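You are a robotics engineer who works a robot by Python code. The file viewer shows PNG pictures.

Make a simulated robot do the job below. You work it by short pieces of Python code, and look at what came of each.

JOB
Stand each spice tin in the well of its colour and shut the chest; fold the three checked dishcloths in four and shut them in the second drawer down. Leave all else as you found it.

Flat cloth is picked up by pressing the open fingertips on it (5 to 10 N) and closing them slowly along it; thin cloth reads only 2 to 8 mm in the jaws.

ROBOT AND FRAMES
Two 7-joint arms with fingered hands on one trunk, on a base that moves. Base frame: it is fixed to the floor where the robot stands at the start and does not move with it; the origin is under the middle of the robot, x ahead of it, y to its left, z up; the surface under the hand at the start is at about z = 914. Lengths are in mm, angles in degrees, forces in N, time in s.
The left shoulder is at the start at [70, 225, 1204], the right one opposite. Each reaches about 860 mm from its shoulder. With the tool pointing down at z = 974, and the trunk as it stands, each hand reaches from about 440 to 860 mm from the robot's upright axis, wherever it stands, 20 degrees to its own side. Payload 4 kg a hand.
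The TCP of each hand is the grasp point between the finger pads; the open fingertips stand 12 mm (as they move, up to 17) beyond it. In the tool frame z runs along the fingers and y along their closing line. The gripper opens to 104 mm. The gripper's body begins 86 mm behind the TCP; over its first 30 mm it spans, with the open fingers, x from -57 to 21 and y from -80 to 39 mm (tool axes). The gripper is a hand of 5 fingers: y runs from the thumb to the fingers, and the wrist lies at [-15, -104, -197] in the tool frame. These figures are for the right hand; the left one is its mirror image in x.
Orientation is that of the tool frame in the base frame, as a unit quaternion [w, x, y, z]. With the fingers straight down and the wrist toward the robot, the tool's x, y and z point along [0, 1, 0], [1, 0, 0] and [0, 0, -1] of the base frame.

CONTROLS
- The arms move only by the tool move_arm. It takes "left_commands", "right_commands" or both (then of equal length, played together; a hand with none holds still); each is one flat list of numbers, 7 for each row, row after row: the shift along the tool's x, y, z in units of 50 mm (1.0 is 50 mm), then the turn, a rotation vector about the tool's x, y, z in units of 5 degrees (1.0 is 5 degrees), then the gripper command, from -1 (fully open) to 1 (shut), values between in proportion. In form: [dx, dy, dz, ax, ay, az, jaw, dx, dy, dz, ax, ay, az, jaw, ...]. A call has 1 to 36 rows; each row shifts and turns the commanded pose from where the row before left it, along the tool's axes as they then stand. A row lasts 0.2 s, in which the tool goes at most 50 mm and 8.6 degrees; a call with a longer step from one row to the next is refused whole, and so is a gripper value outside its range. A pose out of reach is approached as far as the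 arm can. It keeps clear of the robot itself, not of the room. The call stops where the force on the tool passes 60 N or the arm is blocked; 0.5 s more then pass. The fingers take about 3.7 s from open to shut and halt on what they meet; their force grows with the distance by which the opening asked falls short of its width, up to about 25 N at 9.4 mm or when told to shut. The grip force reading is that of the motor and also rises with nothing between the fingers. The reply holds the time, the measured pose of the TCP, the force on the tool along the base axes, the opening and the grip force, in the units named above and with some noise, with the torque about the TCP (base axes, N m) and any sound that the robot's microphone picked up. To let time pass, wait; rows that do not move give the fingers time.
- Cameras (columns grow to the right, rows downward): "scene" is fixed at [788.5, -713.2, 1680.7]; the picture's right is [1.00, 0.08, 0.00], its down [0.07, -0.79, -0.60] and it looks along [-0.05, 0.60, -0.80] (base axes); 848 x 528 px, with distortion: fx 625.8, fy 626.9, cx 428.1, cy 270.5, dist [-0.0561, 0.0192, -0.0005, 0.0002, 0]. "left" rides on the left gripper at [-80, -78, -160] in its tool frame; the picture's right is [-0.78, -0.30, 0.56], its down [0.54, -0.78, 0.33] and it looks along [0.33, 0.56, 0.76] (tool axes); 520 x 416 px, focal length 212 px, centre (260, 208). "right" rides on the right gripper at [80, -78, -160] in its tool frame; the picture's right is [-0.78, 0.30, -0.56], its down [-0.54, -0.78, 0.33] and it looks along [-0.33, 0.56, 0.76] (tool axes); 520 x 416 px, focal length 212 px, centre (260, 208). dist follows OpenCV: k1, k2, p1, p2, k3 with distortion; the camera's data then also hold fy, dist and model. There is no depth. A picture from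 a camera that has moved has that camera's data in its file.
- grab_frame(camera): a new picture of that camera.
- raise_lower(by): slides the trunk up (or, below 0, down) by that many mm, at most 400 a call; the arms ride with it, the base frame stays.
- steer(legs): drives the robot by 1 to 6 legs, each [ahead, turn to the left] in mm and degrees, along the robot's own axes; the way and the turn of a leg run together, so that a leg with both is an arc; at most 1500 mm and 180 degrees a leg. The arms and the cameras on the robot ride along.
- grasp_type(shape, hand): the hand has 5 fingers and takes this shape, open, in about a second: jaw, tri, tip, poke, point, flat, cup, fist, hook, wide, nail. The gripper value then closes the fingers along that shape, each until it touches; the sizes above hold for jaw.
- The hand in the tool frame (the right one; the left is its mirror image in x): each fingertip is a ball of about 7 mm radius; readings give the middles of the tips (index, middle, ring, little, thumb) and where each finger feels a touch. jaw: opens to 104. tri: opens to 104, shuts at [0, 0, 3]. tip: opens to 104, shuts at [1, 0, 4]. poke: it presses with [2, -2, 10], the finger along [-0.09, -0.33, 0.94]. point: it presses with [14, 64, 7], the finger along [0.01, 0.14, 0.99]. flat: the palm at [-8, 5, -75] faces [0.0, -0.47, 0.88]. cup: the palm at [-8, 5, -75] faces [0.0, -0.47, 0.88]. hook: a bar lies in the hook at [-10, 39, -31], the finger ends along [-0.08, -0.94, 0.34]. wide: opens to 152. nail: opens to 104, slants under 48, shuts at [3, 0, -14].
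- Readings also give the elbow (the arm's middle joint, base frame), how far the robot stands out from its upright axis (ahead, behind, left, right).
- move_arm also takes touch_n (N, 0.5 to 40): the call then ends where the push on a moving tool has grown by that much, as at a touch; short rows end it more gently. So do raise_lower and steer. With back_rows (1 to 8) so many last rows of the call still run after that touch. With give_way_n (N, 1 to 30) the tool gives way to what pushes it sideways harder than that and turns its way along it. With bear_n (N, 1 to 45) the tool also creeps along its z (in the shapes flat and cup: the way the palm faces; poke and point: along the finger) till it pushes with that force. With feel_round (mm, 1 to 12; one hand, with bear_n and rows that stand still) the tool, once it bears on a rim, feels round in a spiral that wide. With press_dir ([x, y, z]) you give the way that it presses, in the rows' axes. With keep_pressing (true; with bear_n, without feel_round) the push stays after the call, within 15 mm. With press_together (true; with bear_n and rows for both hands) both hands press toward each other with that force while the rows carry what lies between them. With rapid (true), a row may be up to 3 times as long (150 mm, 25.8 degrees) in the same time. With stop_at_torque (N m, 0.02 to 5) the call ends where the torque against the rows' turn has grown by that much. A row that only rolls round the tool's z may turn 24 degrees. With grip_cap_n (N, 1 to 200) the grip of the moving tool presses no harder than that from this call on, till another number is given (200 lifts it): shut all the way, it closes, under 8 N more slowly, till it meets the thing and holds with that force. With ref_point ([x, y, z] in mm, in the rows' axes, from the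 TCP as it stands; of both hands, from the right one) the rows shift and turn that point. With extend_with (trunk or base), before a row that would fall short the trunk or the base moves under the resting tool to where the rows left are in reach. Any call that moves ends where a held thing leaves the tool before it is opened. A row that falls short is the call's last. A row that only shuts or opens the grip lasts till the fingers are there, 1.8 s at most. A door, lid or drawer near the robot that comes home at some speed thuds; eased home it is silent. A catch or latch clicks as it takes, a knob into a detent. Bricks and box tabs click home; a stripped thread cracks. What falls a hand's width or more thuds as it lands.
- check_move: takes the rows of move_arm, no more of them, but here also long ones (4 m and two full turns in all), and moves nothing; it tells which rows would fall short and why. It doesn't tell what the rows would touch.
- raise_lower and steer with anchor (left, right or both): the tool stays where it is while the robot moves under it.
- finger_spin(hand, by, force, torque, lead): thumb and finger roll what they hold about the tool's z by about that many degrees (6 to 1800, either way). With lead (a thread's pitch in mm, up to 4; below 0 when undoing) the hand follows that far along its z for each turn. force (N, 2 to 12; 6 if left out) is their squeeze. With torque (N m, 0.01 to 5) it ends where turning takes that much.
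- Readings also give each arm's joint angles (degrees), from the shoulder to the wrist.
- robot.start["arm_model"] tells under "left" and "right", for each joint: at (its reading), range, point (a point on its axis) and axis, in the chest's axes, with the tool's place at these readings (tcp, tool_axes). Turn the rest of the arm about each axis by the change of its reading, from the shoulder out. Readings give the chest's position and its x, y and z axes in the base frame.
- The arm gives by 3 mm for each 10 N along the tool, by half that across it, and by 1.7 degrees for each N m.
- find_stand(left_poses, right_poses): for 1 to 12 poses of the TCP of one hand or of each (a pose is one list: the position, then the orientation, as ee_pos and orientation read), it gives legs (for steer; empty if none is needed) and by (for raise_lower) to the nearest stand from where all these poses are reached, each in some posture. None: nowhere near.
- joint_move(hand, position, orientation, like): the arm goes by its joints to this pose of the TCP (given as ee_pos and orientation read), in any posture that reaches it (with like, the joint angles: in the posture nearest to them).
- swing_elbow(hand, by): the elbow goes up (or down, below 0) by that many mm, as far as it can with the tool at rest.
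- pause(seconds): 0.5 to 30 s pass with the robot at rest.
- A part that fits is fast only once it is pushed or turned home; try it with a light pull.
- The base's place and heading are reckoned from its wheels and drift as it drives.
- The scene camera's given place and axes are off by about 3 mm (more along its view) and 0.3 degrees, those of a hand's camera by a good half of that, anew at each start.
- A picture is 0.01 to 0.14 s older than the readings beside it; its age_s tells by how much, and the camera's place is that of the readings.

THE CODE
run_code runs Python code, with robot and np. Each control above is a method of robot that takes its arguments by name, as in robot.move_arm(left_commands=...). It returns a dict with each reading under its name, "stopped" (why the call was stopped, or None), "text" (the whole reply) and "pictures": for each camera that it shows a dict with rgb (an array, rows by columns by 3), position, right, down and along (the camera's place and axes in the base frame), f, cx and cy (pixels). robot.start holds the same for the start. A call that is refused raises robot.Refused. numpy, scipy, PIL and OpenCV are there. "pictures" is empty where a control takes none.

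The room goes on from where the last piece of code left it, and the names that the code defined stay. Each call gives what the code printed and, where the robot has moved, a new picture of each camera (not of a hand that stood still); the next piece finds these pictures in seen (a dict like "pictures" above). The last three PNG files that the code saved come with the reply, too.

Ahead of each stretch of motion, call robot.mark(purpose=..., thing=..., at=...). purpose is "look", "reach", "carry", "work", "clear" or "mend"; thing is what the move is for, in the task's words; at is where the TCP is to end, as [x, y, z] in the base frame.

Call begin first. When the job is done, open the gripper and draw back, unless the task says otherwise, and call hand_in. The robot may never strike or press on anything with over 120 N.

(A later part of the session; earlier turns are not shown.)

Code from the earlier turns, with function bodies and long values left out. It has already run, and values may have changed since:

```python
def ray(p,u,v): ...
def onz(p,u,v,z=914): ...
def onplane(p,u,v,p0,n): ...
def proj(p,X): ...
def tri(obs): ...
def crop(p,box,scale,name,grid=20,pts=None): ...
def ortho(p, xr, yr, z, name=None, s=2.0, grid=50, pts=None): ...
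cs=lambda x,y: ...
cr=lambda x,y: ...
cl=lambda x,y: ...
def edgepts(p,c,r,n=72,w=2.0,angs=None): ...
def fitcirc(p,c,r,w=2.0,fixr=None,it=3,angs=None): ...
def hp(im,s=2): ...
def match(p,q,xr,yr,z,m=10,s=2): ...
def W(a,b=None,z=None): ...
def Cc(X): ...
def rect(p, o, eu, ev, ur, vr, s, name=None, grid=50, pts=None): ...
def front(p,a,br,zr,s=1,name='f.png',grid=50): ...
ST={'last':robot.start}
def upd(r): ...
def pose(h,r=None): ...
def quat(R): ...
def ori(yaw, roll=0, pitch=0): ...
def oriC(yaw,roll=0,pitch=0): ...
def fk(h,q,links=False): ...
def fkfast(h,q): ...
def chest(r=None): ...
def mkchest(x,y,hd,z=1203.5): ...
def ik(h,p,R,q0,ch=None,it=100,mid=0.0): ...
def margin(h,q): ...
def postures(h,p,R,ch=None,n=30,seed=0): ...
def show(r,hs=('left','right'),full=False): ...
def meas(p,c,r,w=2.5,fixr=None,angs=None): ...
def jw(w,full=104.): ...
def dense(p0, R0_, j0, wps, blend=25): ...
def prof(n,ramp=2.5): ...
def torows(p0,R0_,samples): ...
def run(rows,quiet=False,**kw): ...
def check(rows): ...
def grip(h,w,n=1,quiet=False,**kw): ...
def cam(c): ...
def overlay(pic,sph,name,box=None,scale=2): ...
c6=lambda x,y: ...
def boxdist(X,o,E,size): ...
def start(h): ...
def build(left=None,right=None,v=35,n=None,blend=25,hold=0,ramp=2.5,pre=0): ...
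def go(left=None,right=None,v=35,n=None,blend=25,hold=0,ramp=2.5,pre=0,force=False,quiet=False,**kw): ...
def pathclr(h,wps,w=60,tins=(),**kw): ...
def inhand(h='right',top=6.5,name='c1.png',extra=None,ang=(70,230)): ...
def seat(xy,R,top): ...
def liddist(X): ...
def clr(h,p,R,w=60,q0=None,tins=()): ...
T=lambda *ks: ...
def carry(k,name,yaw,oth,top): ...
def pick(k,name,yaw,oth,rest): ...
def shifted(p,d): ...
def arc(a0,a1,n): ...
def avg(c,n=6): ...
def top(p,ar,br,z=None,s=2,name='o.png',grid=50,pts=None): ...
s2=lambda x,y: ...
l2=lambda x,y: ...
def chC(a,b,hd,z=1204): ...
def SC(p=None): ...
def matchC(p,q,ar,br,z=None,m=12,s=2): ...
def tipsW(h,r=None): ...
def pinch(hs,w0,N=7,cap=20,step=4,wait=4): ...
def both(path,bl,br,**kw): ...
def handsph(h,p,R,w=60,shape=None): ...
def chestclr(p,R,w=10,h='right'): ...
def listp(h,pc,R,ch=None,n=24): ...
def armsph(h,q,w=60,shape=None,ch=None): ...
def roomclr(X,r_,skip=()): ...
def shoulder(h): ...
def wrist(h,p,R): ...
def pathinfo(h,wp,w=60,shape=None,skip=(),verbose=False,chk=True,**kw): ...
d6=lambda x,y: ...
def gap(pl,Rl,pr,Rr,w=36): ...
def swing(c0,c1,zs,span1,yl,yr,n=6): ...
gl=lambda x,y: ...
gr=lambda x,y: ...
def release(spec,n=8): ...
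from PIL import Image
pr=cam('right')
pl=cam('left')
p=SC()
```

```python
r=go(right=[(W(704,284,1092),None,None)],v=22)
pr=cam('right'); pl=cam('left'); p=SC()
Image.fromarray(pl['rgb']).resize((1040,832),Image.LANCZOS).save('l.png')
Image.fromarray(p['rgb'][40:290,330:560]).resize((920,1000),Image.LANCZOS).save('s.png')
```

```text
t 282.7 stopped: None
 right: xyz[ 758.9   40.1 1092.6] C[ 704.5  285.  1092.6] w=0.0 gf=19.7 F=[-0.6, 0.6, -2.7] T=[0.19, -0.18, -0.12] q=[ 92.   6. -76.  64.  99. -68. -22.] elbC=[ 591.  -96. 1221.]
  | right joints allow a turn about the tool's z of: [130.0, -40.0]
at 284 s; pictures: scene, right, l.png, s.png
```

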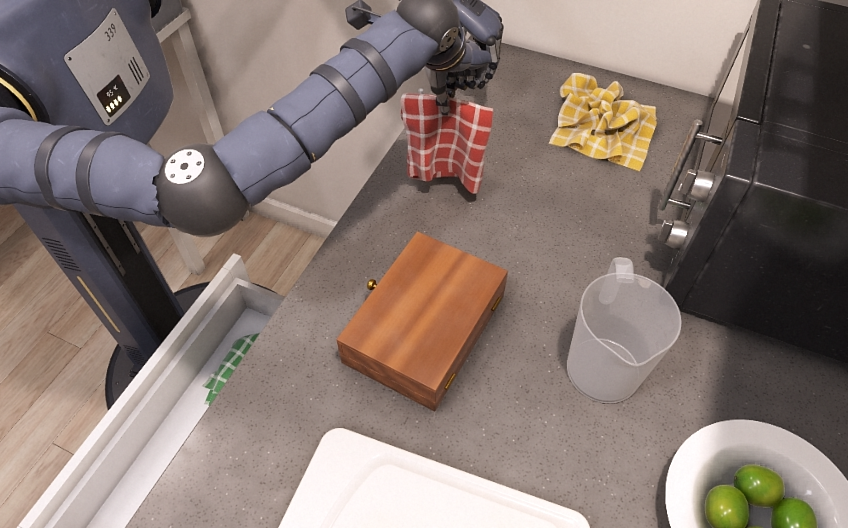

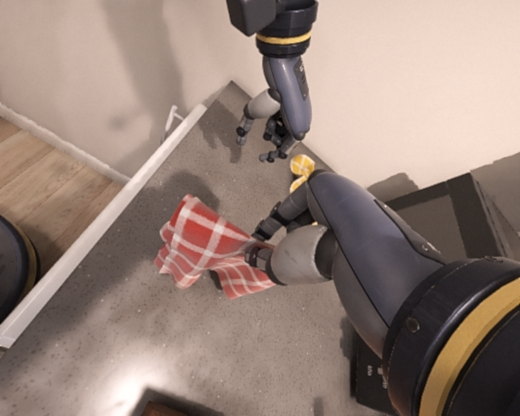

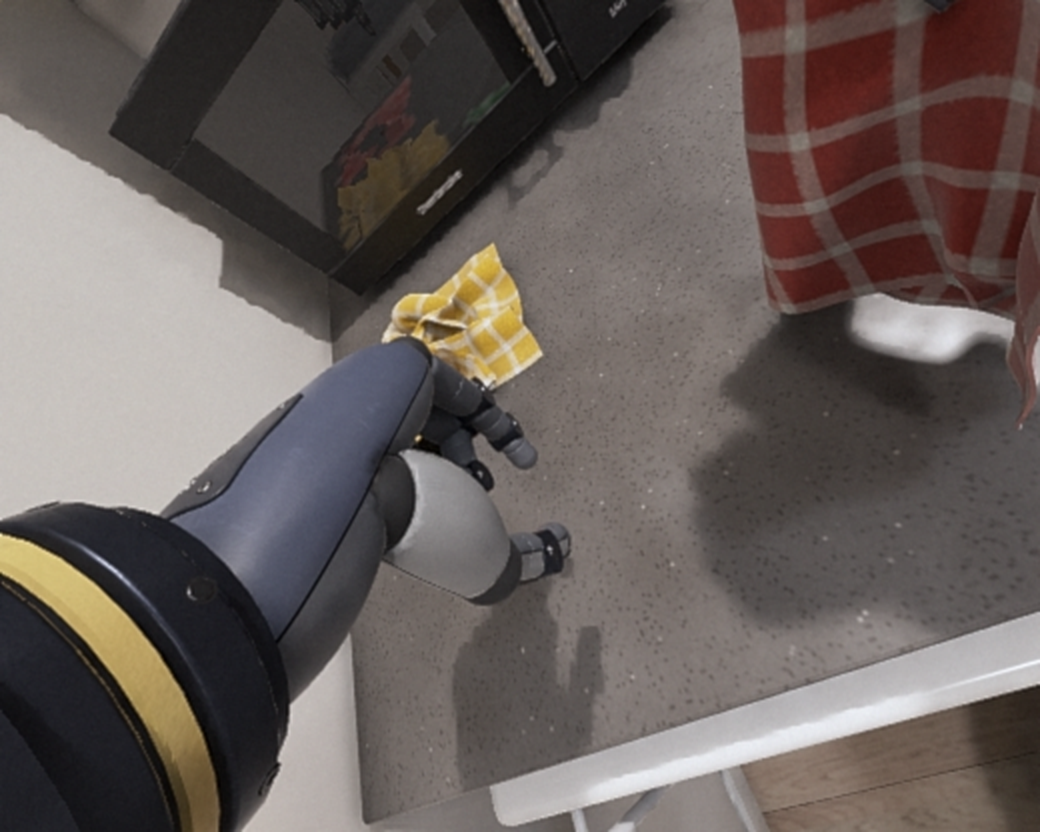

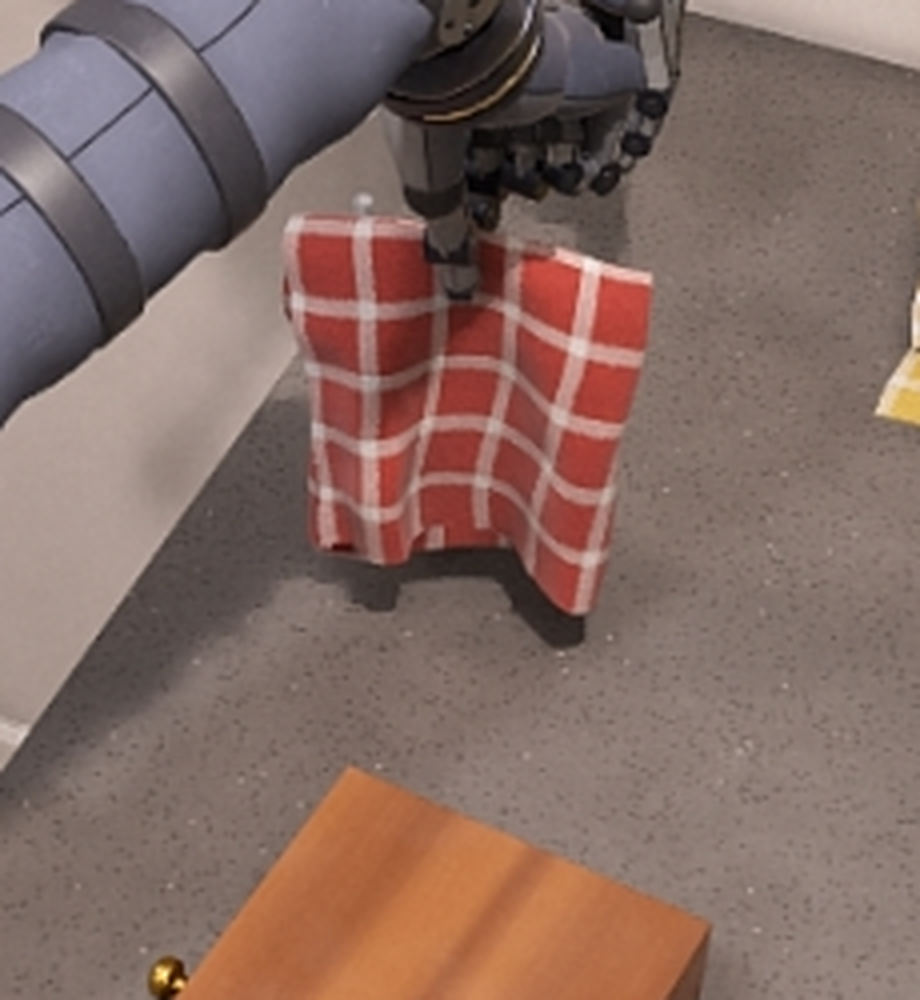

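```python
be=-138
Rc_=oriC(90,0,15)
wp=[(W(610,180,1095),oriC(90,0,6),None),(W(482,75,1094),Rc_,None),(W(476,45,910),Rc_,None),(W(468,-100,835),Rc_,None),(W(463,be-177,803),Rc_,None)]
print(pathinfo('right',wp,w=0,shape='tip',v=34,blend=45,verbose=True))
```

```text
[ 697.  277. 1093.] 0 [ 91.   7. -76.  68.  98. -69. -20.] [ 593. -105. 1219.] {'counter': 167, 'cab': 182, 'fridge': 227, 'handles': 345, 'front2': 413, 'bar2': 479, 'sideL': 417, 'sideR': 532, 'inner': 447, 'chest': 171}
[ 681.  259. 1093.] 0 [ 91.  11. -76.  75.  97. -70. -16.] [ 594. -125. 1217.] {'counter': 167, 'cab': 182, 'fridge': 224, 'handles': 343, 'front2': 413, 'bar2': 479, 'sideL': 407, 'sideR': 530, 'inner': 447, 'chest': 162}
[ 658.  234. 1094.] 0 [ 91.  15. -76.  84.  96. -71. -12.] [ 594. -151. 1217.] {'counter': 167, 'cab': 182, 'fridge': 221, 'handles': 343, 'front2': 413, 'bar2': 479, 'sideL': 396, 'sideR': 527, 'inner': 447, 'chest': 155}
[ 636.  209. 1094.] 0 [ 91.  19. -75.  92.  96. -73.  -7.] [ 593. -175. 1218.] {'counter': 168, 'cab': 183, 'fridge': 221, 'handles': 344, 'front2': 413, 'bar2': 479, 'sideL': 388, 'sideR': 519, 'inner': 447, 'chest': 154}
[ 612.  185. 1095.] 0 [ 91.  23. -75.  99.  96. -74.  -3.] [ 590. -197. 1219.] {'counter': 168, 'cab': 183, 'fridge': 221, 'handles': 345, 'front2': 413, 'bar2': 479, 'sideL': 383, 'sideR': 511, 'inner': 447, 'chest': 161}
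[ 588.  162. 1095.] 0 [ 92.  26. -75. 106.  96. -75.   1.] [ 586. -215. 1222.] {'counter': 168, 'cab': 184, 'fridge': 221, 'handles': 348, 'front2': 407, 'bar2': 479, 'sideL': 379, 'sideR': 506, 'inner': 432, 'chest': 175}
[ 562.  140. 1095.] 0 [ 93.  29. -75. 112.  96. -77.   5.] [ 582. -231. 1226.] {'counter': 169, 'cab': 188, 'fridge': 221, 'handles': 334, 'front2': 391, 'bar2': 479, 'sideL': 375, 'sideR': 503, 'inner': 417, 'chest': 194}
[ 536.  119. 1094.] 0 [ 94.  32. -74. 119.  97. -78.   9.] [ 577. -245. 1230.] {'counter': 173, 'cab': 195, 'fridge': 220, 'handles': 324, 'front2': 378, 'bar2': 479, 'sideL': 373, 'sideR': 502, 'inner': 404, 'chest': 212}
[ 510.   98. 1094.] 0 [ 95.  34. -74. 124.  99. -80.  13.] [ 572. -257. 1235.] {'counter': 180, 'cab': 205, 'fridge': 223, 'handles': 316, 'front2': 366, 'bar2': 479, 'sideL': 371, 'sideR': 503, 'inner': 393, 'chest': 228}
[ 491.   81. 1084.] 0 [ 95.  36. -75. 129.  99. -80.  15.] [ 569. -266. 1235.] {'counter': 179, 'cab': 206, 'fridge': 220, 'handles': 304, 'front2': 350, 'bar2': 460, 'sideL': 361, 'sideR': 500, 'inner': 378, 'chest': 234}
[ 482.   70. 1062.] 0 [ 93.  38. -77. 133.  96. -78.  17.] [ 565. -278. 1224.] {'counter': 165, 'cab': 193, 'fridge': 204, 'handles': 283, 'front2': 326, 'bar2': 434, 'sideL': 338, 'sideR': 485, 'inner': 354, 'chest': 228}
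[ 480.   64. 1029.] 0 [ 89.  40. -80. 135.  90. -76.  17.] [ 561. -286. 1205.] {'counter': 141, 'cab': 171, 'fridge': 177, 'handles': 255, 'front2': 295, 'bar2': 403, 'sideL': 306, 'sideR': 465, 'inner': 322, 'chest': 214}
[479.  59. 996.] 0 [ 85.  41. -83. 137.  84. -74.  16.] [ 557. -294. 1186.] {'counter': 119, 'cab': 150, 'fridge': 151, 'handles': 227, 'front2': 264, 'bar2': 373, 'sideL': 273, 'sideR': 444, 'inner': 290, 'chest': 202}
[478.  54. 963.] 0 [ 81.  42. -86. 137.  78. -72.  15.] [ 551. -301. 1166.] {'counter': 99, 'cab': 127, 'fridge': 128, 'handles': 201, 'front2': 234, 'bar2': 343, 'sideL': 240, 'sideR': 423, 'inner': 259, 'chest': 195}
[477.  46. 931.] 0 [ 76.  44. -89. 137.  72. -70.  14.] [ 542. -311. 1147.] {'counter': 75, 'cab': 105, 'fridge': 113, 'handles': 178, 'front2': 206, 'bar2': 315, 'sideL': 210, 'sideR': 403, 'inner': 229, 'chest': 189}
[475.  29. 906.] 0 [ 72.  48. -91. 138.  67. -68.  11.] [ 526. -330. 1135.] {'counter': 61, 'cab': 92, 'fridge': 104, 'handles': 154, 'front2': 184, 'bar2': 289, 'sideL': 189, 'sideR': 386, 'inner': 206, 'chest': 187}
[474.   3. 888.] 0 [ 69.  54. -92. 139.  65. -65.   7.] [ 503. -356. 1131.] {'counter': 55, 'cab': 86, 'fridge': 113, 'handles': 132, 'front2': 169, 'bar2': 266, 'sideL': 179, 'sideR': 376, 'inner': 190, 'chest': 186}
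[472. -27. 873.] 0 [ 66.  60. -93. 140.  64. -62.   1.] [ 475. -385. 1132.] {'counter': 55, 'cab': 83, 'fridge': 133, 'handles': 114, 'front2': 156, 'bar2': 245, 'sideL': 180, 'sideR': 373, 'inner': 175, 'chest': 185}
[470. -57. 857.] 0 [ 63.  67. -94. 139.  63. -58.  -5.] [ 446. -409. 1137.] {'counter': 51, 'cab': 81, 'fridge': 156, 'handles': 100, 'front2': 143, 'bar2': 228, 'sideL': 186, 'sideR': 374, 'inner': 161, 'chest': 184}
[469. -88. 843.] 0 [ 60.  73. -94. 139.  63. -54. -12.] [ 417. -428. 1147.] {'counter': 50, 'cab': 79, 'fridge': 183, 'handles': 83, 'front2': 132, 'bar2': 215, 'sideL': 194, 'sideR': 358, 'inner': 149, 'chest': 182}
[ 468. -119.  833.] 0 [ 57.  79. -94. 138.  65. -50. -19.] [ 388. -444. 1160.] {'counter': 51, 'cab': 79, 'fridge': 211, 'handles': 76, 'front2': 125, 'bar2': 207, 'sideL': 208, 'sideR': 325, 'inner': 140, 'chest': 183}
[ 467. -152.  827.] 0 [ 54.  85. -93. 136.  69. -47. -28.] [ 361. -456. 1177.] {'counter': 52, 'cab': 79, 'fridge': 242, 'handles': 73, 'front2': 121, 'bar2': 202, 'sideL': 229, 'sideR': 292, 'inner': 135, 'chest': 189}
[ 466. -186.  822.] 0 [ 52.  90. -92. 134.  75. -44. -38.] [ 337. -463. 1194.] {'counter': 53, 'cab': 80, 'fridge': 274, 'handles': 71, 'front2': 117, 'bar2': 198, 'sideL': 253, 'sideR': 260, 'inner': 130, 'chest': 199}
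[ 465. -219.  817.] 0 [ 50.  94. -92. 131.  81. -41. -48.] [ 318. -467. 1210.] {'counter': 54, 'cab': 81, 'fridge': 306, 'handles': 69, 'front2': 113, 'bar2': 194, 'sideL': 280, 'sideR': 228, 'inner': 126, 'chest': 215}
[ 464. -252.  812.] 0 [ 48.  98. -91. 127.  89. -39. -59.] [ 303. -469. 1224.] {'counter': 55, 'cab': 82, 'fridge': 339, 'handles': 67, 'front2': 110, 'bar2': 190, 'sideL': 308, 'sideR': 196, 'inner': 122, 'chest': 234}
[ 464. -286.  807.] 0 [ 46. 101. -92. 123.  97. -38. -70.] [ 293. -469. 1235.] {'counter': 56, 'cab': 82, 'fridge': 371, 'handles': 66, 'front2': 107, 'bar2': 187, 'sideL': 337, 'sideR': 165, 'inner': 118, 'chest': 255}
[ 463. -307.  804.] 0 [ 45. 102. -92. 120. 102. -37. -77.] [ 288. -469. 1240.] {'counter': 57, 'cab': 83, 'fridge': 392, 'handles': 65, 'front2': 105, 'bar2': 185, 'sideL': 356, 'sideR': 145, 'inner': 115, 'chest': 270}
[ 463. -315.  803.] 0 [ 44. 102. -91. 119. 104. -37. -80.] [ 287. -469. 1242.] {'counter': 57, 'cab': 83, 'fridge': 400, 'handles': 66, 'front2': 104, 'bar2': 186, 'sideL': 363, 'sideR': 138, 'inner': 114, 'chest': 276}
(28, 260, 553, {'counter': 50, 'cab': 79, 'fridge': 104, 'handles': 65, 'front2': 104, 'bar2': 185, 'sideL': 179, 'sideR': 138, 'inner': 114, 'chest': 154}, True)
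at 284 s; pictures: scene
```

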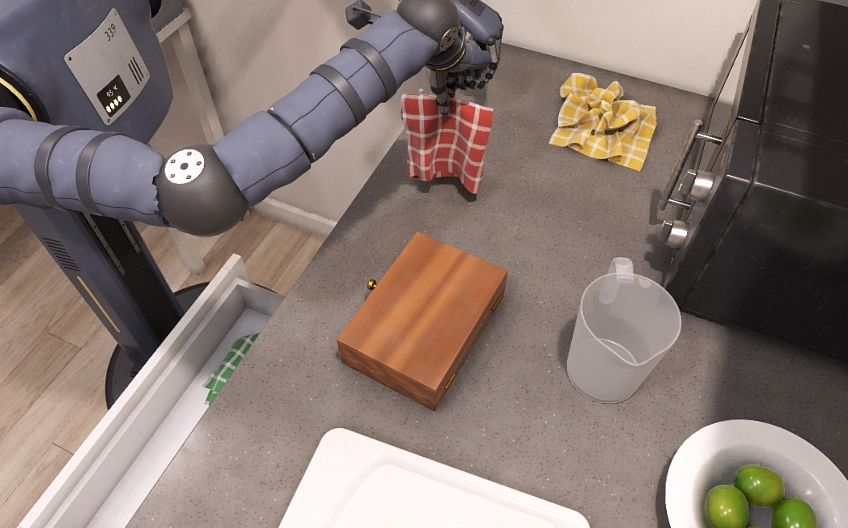

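```python
robot.mark(purpose="carry", thing="red checked dishcloth", at=[float(x) for x in W(463,be,650)])
r=go(right=wp,v=34,blend=45)
pr=cam('right'); p=SC()
Image.fromarray(pr['rgb']).resize((1040,832),Image.LANCZOS).save('r.png')
top(pr,(330,720),(-470,120),633,1.7,'t2.png',grid=50)
```

```text
t 290.3 stopped: None
 right: xyz[ 334.3 -450.2  806.8] C[ 462.7 -316.8  806.8] w=0.0 gf=19.7 F=[-1.4, -0.1, -1.7] T=[0.31, -0.22, -0.19] q=[  70.  104. -112.  119.   99.  -44.  -78.] elbC=[ 262. -471. 1221.]
  | right joints allow a turn about the tool's z of: [70.0, -180.0]
at 291 s; pictures: scene, right, r.png, t2.png
```

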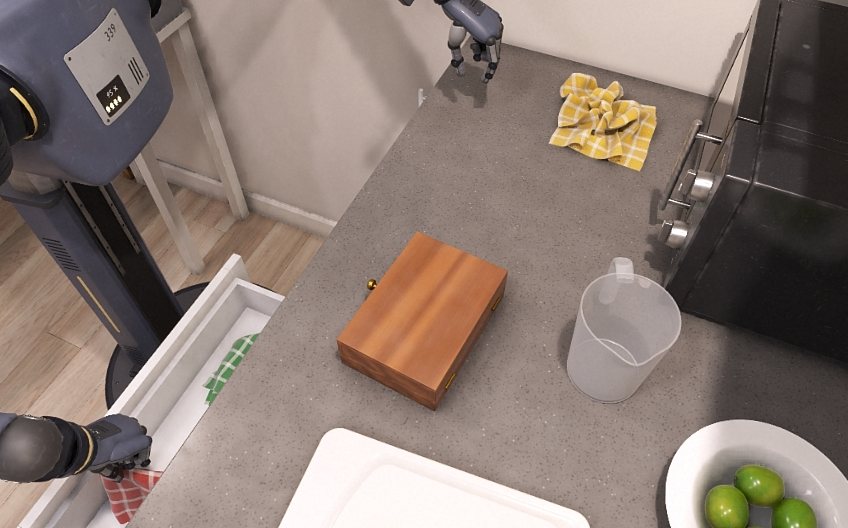

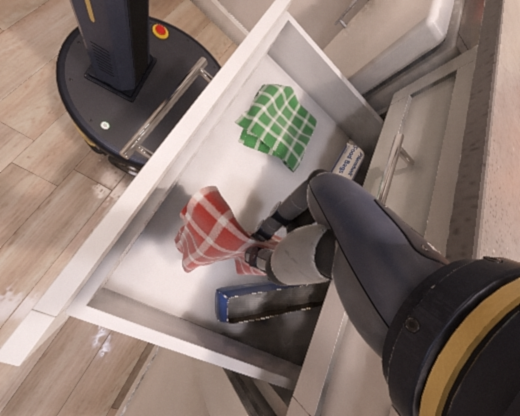

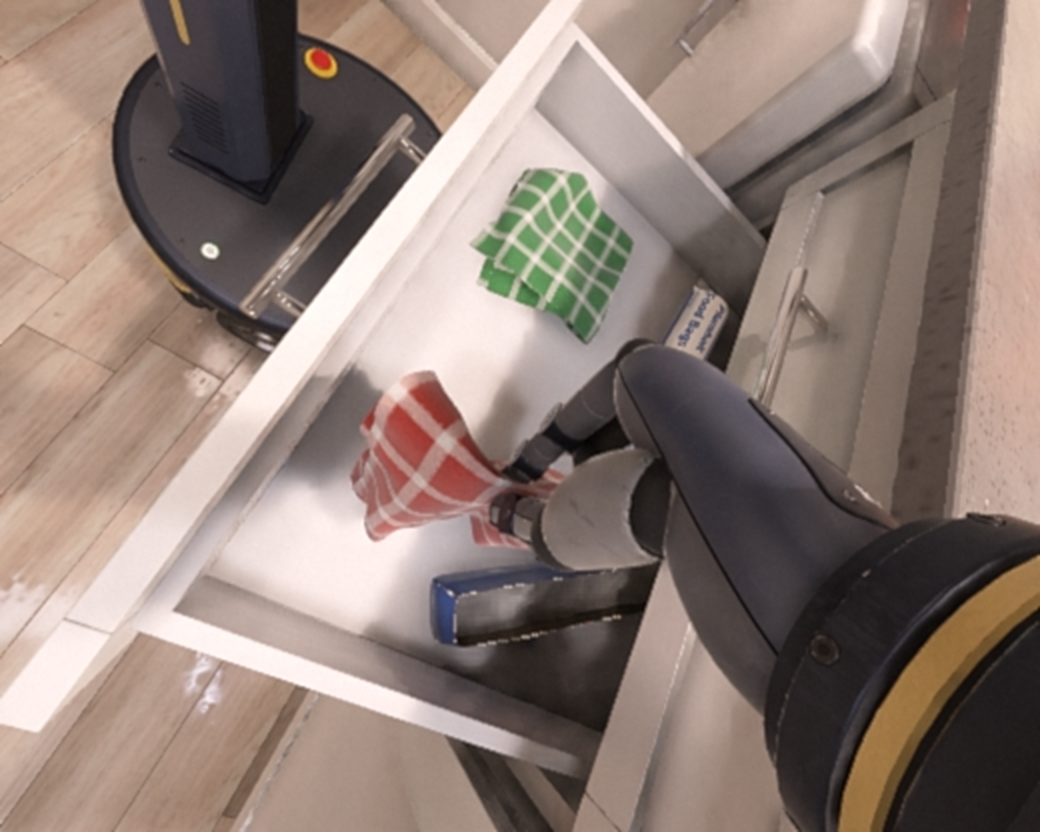

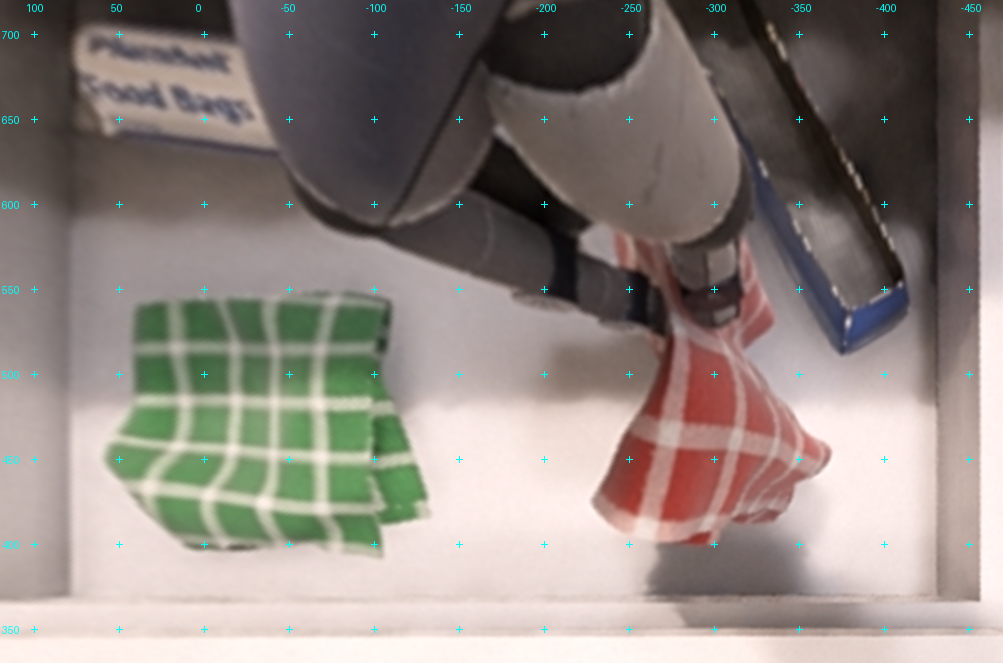

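```python
be=-142
wp=[(W(460,be-160,784),None,None),(W(460,be-110,745),None,None),(W(460,be-42,682),None,None),(W(460,be-14,658),None,None),(W(460,be,650),None,None)]
print(pathinfo('right',wp,w=0,shape='tip',v=16,blend=20))
r=go(right=wp,v=16,blend=20)
pr=cam('right'); p=SC()
Image.fromarray(pr['rgb']).resize((1040,832),Image.LANCZOS).save('r.png')
top(pr,(330,720),(-470,120),636,1.7,'t2.png',grid=50)
```

```text
(17, 359, 403, {'counter': 58, 'cab': 83, 'fridge': 230, 'handles': 56, 'front2': 72, 'bar2': 132, 'sideL': 170, 'sideR': 138, 'inner': 63, 'chest': 225}, True)
t 295.2 stopped: None
 right: xyz[ 388.6 -283.7  649.9] C[ 459.8 -141.7  649.9] w=0.0 gf=20.4 F=[-2.2, -1.1, -0.9] T=[0.29, -0.3, -0.07] q=[  50.   63. -114.  110.   47.  -25.  -13.] elbC=[ 434. -401. 1092.]
  | right joints allow a turn about the tool's z of: [210.0, -210.0]
at 296 s; pictures: scene, right, r.png, t2.png
```

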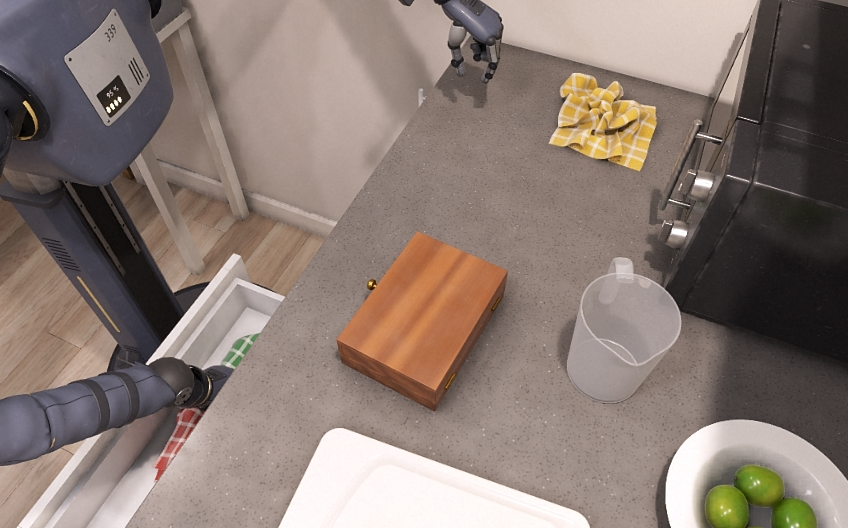

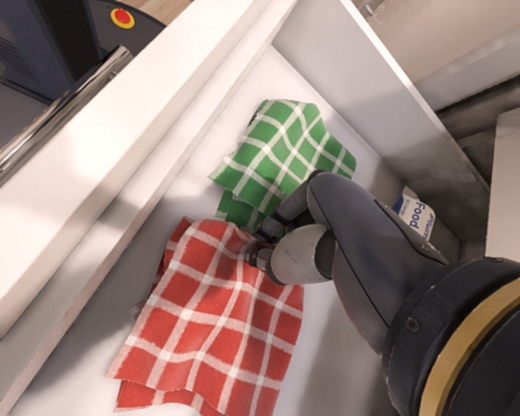

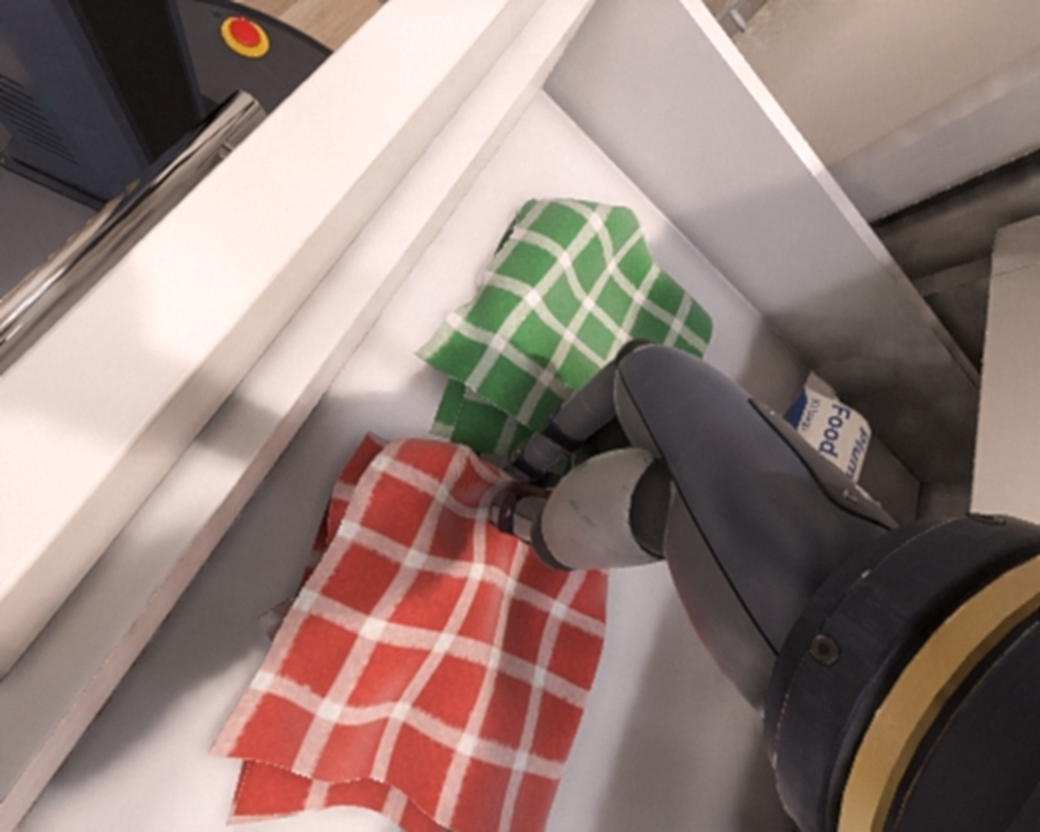

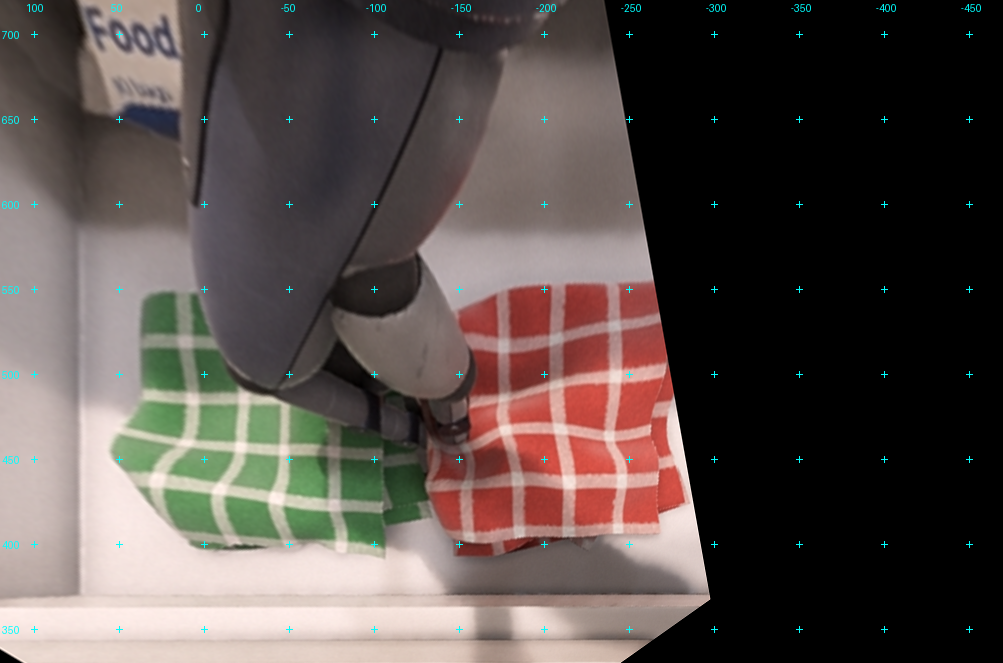

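```python
im=pr['rgb'][195:416,90:330]
Image.fromarray(im).resize((1200,1105),Image.BICUBIC).save('r.png')
Image.fromarray(p['rgb'][380:500,130:250]).resize((960,960),Image.BICUBIC).save('s.png')
top(p,(330,600),(-350,-50),636,3,'t1.png',grid=50)
```

```text
at 296 s; pictures: r.png, s.png, t1.png
```

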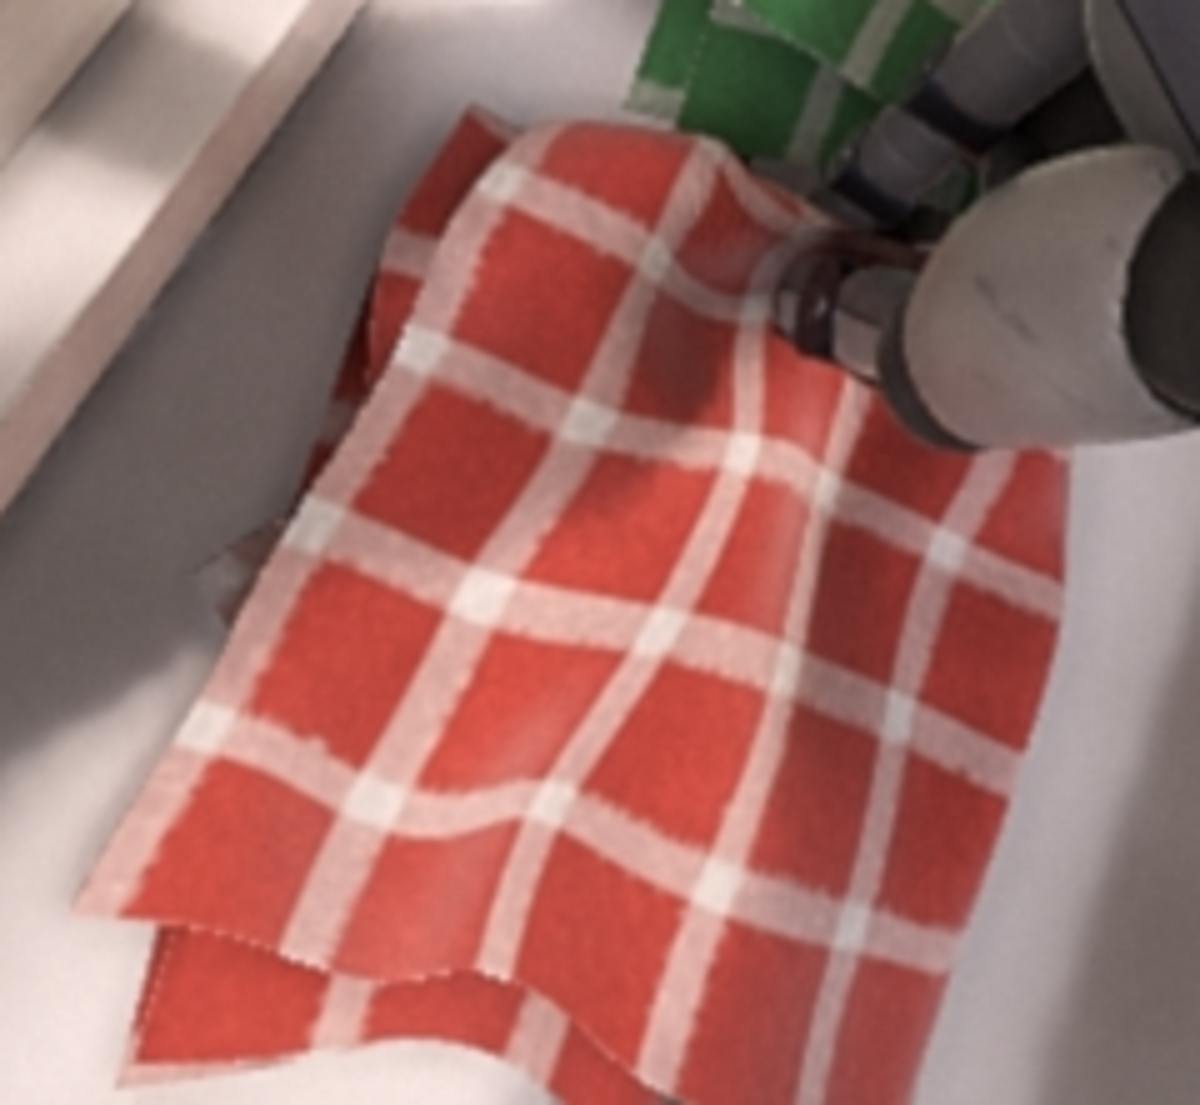

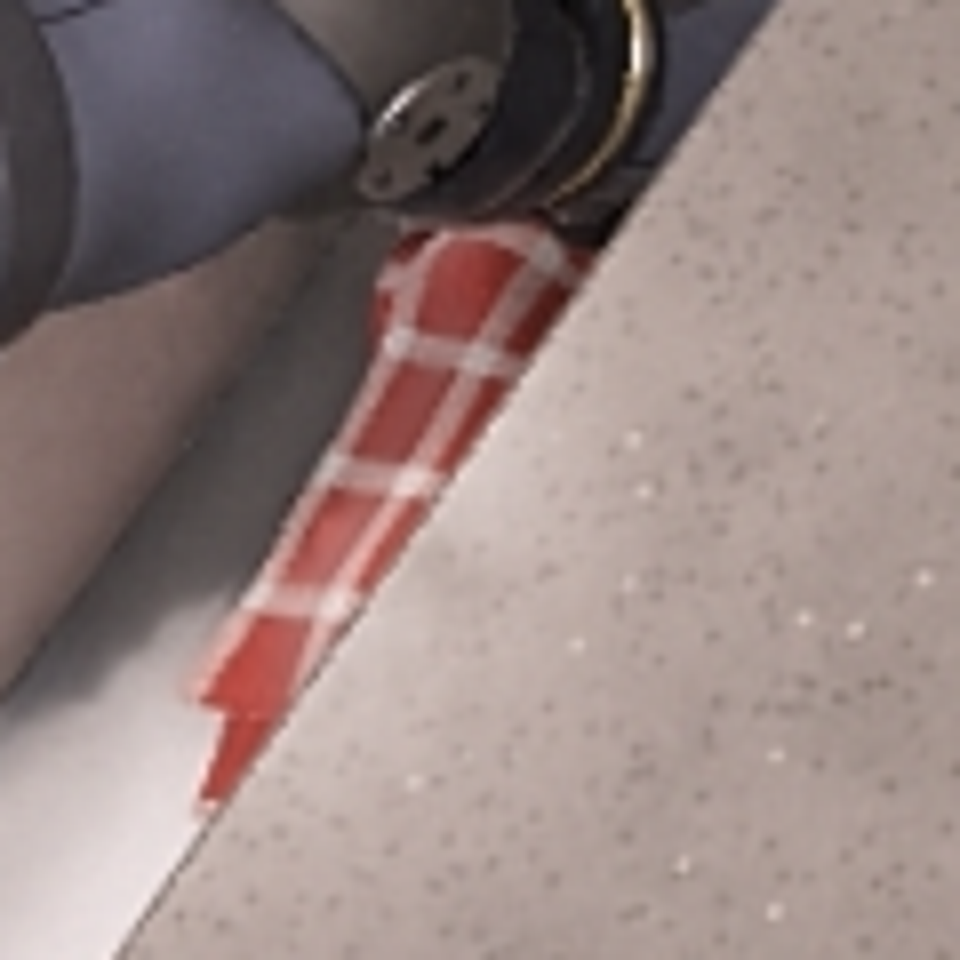

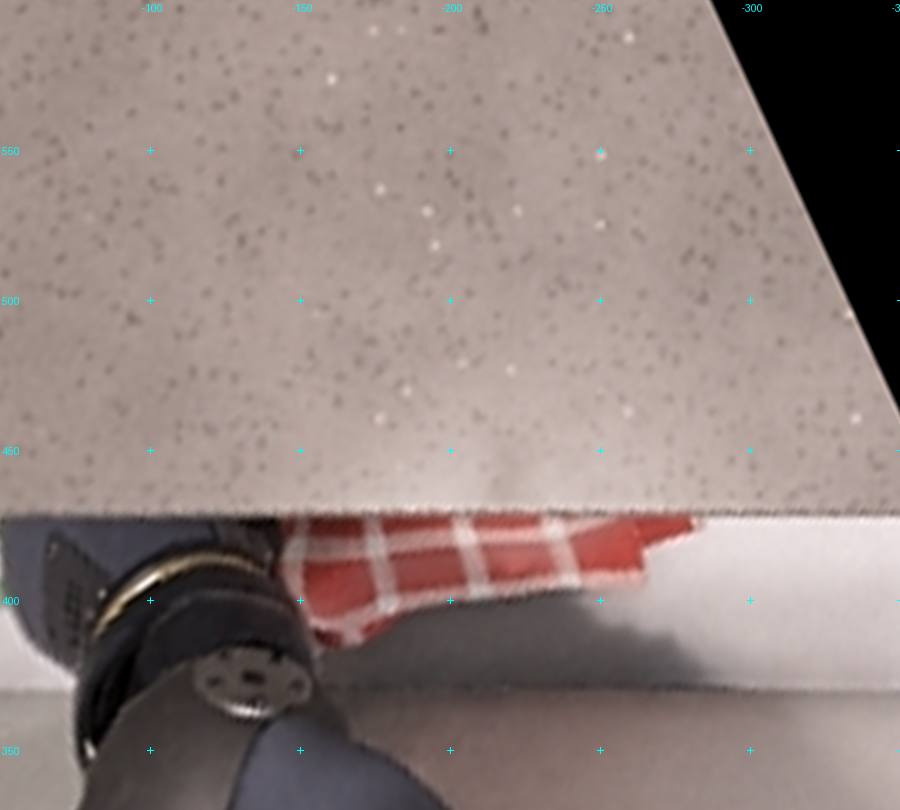

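```python
robot.mark(purpose="work", thing="red checked dishcloth", at=[float(x) for x in W(460,-98,660)])
wp=[(W(460,-134,695),None,None),(W(460,-116,708),None,None),(W(460,-100,690),None,None),(W(460,-97,662),None,None)]
print(pathinfo('right',wp,w=0,shape='tip',v=14,blend=15))
r=go(right=wp,v=14,blend=15)
pr=cam('right'); p=SC()
Image.fromarray(pr['rgb'][150:416,60:350]).resize((1160,1064),Image.BICUBIC).save('r.png')
top(pr,(330,620),(-350,120),638,2.2,'t2.png',grid=50)
```

```text
(11, 355, 398, {'counter': 63, 'cab': 86, 'fridge': 186, 'handles': 58, 'front2': 73, 'bar2': 132, 'sideL': 125, 'sideR': 248, 'inner': 64, 'chest': 206}, True)
t 298.3 stopped: None
 right: xyz[ 402.7 -241.3  662.1] C[459.3 -97.  662.1] w=0.0 gf=20.4 F=[-1.2, 1.3, -2.4] T=[0.02, -0.17, 0.04] q=[  48.   59. -110.  113.   42.  -32.   -6.] elbC=[ 446. -385. 1076.]
  | right joints allow a turn about the tool's z of: [190.0, -210.0]
at 298 s; pictures: scene, right, r.png, t2.png
```

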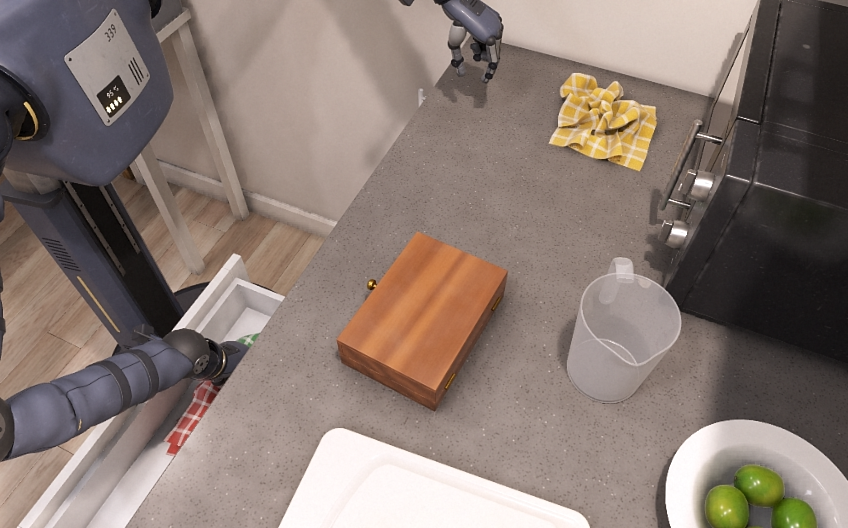

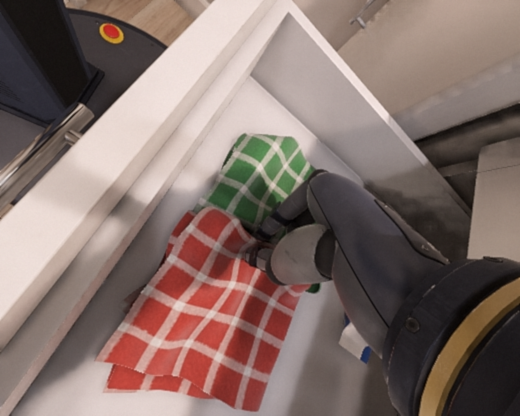

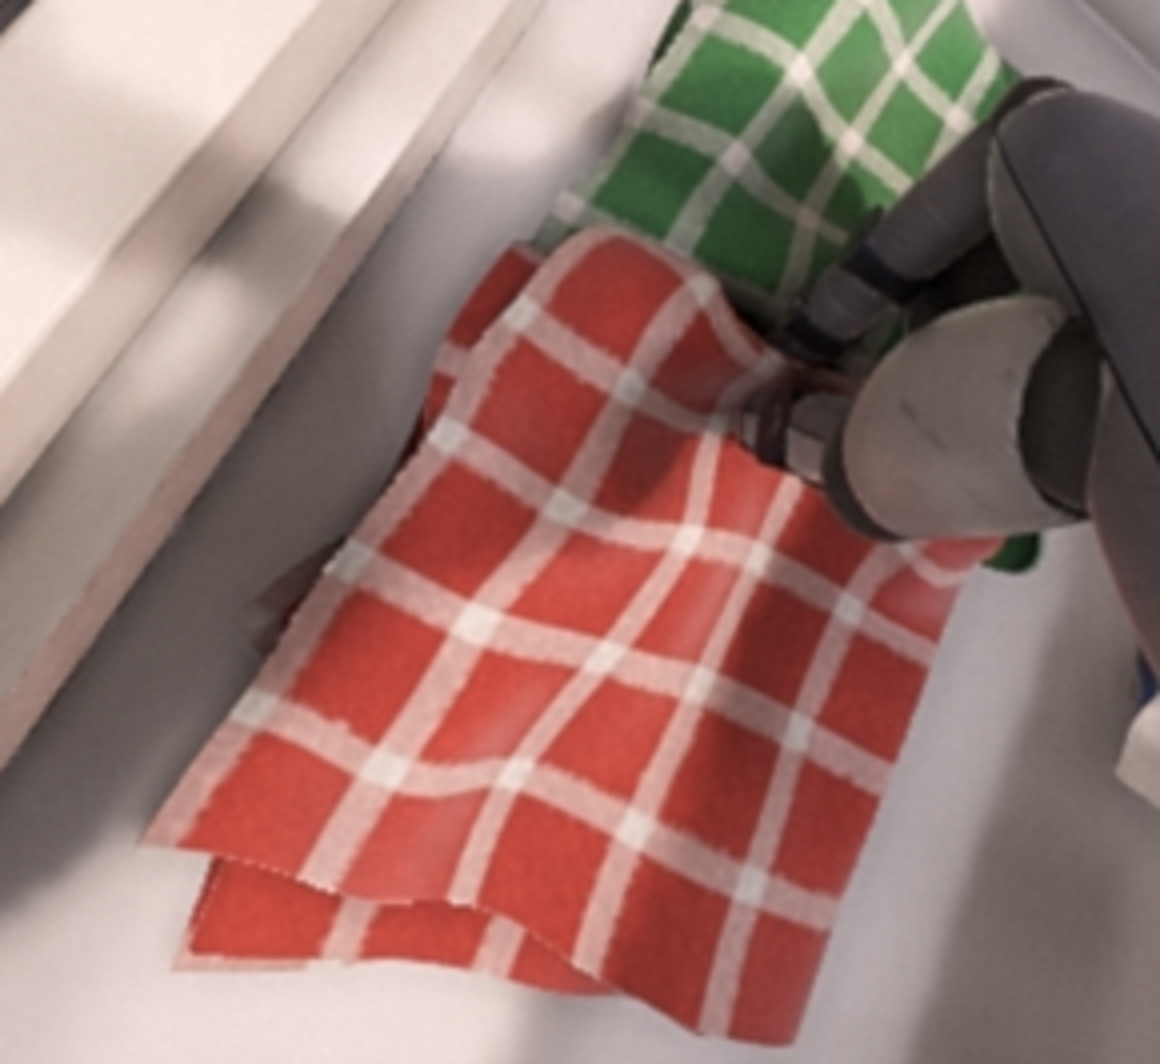

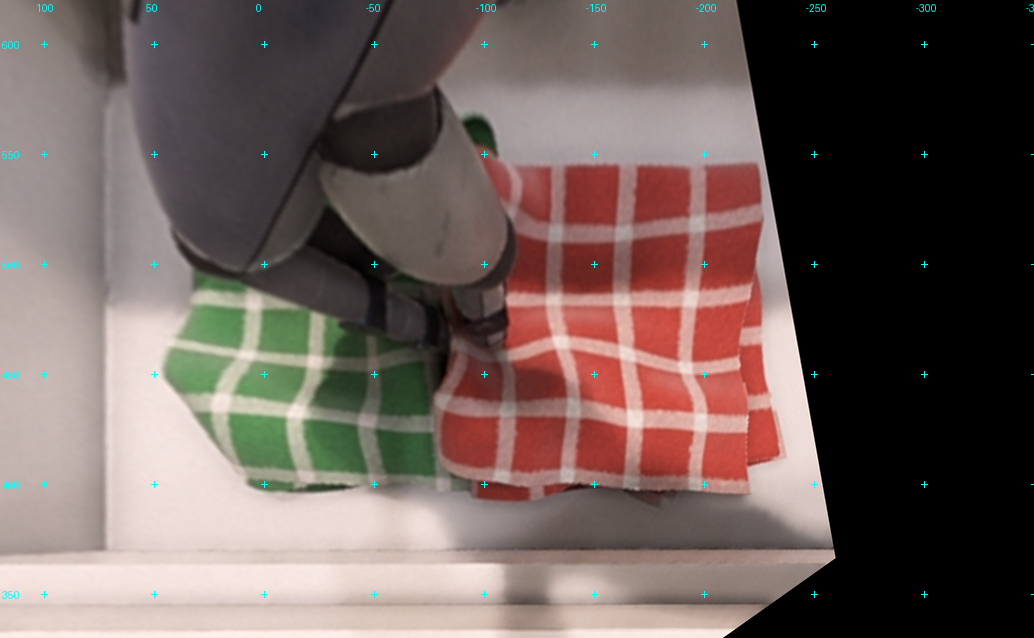

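```python
robot.mark(purpose="clear", thing="red checked dishcloth", at=[float(x) for x in W(470,-60,790)])
r=grip('right',22,quiet=True)
wp=[(W(460,-76,668),None,jw(24)),(W(462,-66,700),None,jw(26)),(W(470,-60,790),None,jw(30))]
r=go(right=wp,v=22,blend=12)
pr=cam('right'); p=SC()
Image.fromarray(pr['rgb'][110:370,100:390]).resize((1160,1040),Image.BICUBIC).save('r.png')
top(pr,(330,620),(-350,120),640,2.2,'t2.png',grid=50)
```

```text
t 301.8 stopped: None
 right: xyz[ 425.  -209.4  789.8] C[470.  -59.6 789.8] w=28.0 gf=0.0 F=[-0.6, 0.7, -1.9] T=[0.05, 0.02, -0.11] q=[  61.   63. -104.  132.   53.  -49.   -3.] elbC=[ 457. -396. 1121.]
  | right joints allow a turn about the tool's z of: [90.0, -220.0]
at 302 s; pictures: scene, right, r.png, t2.png
```

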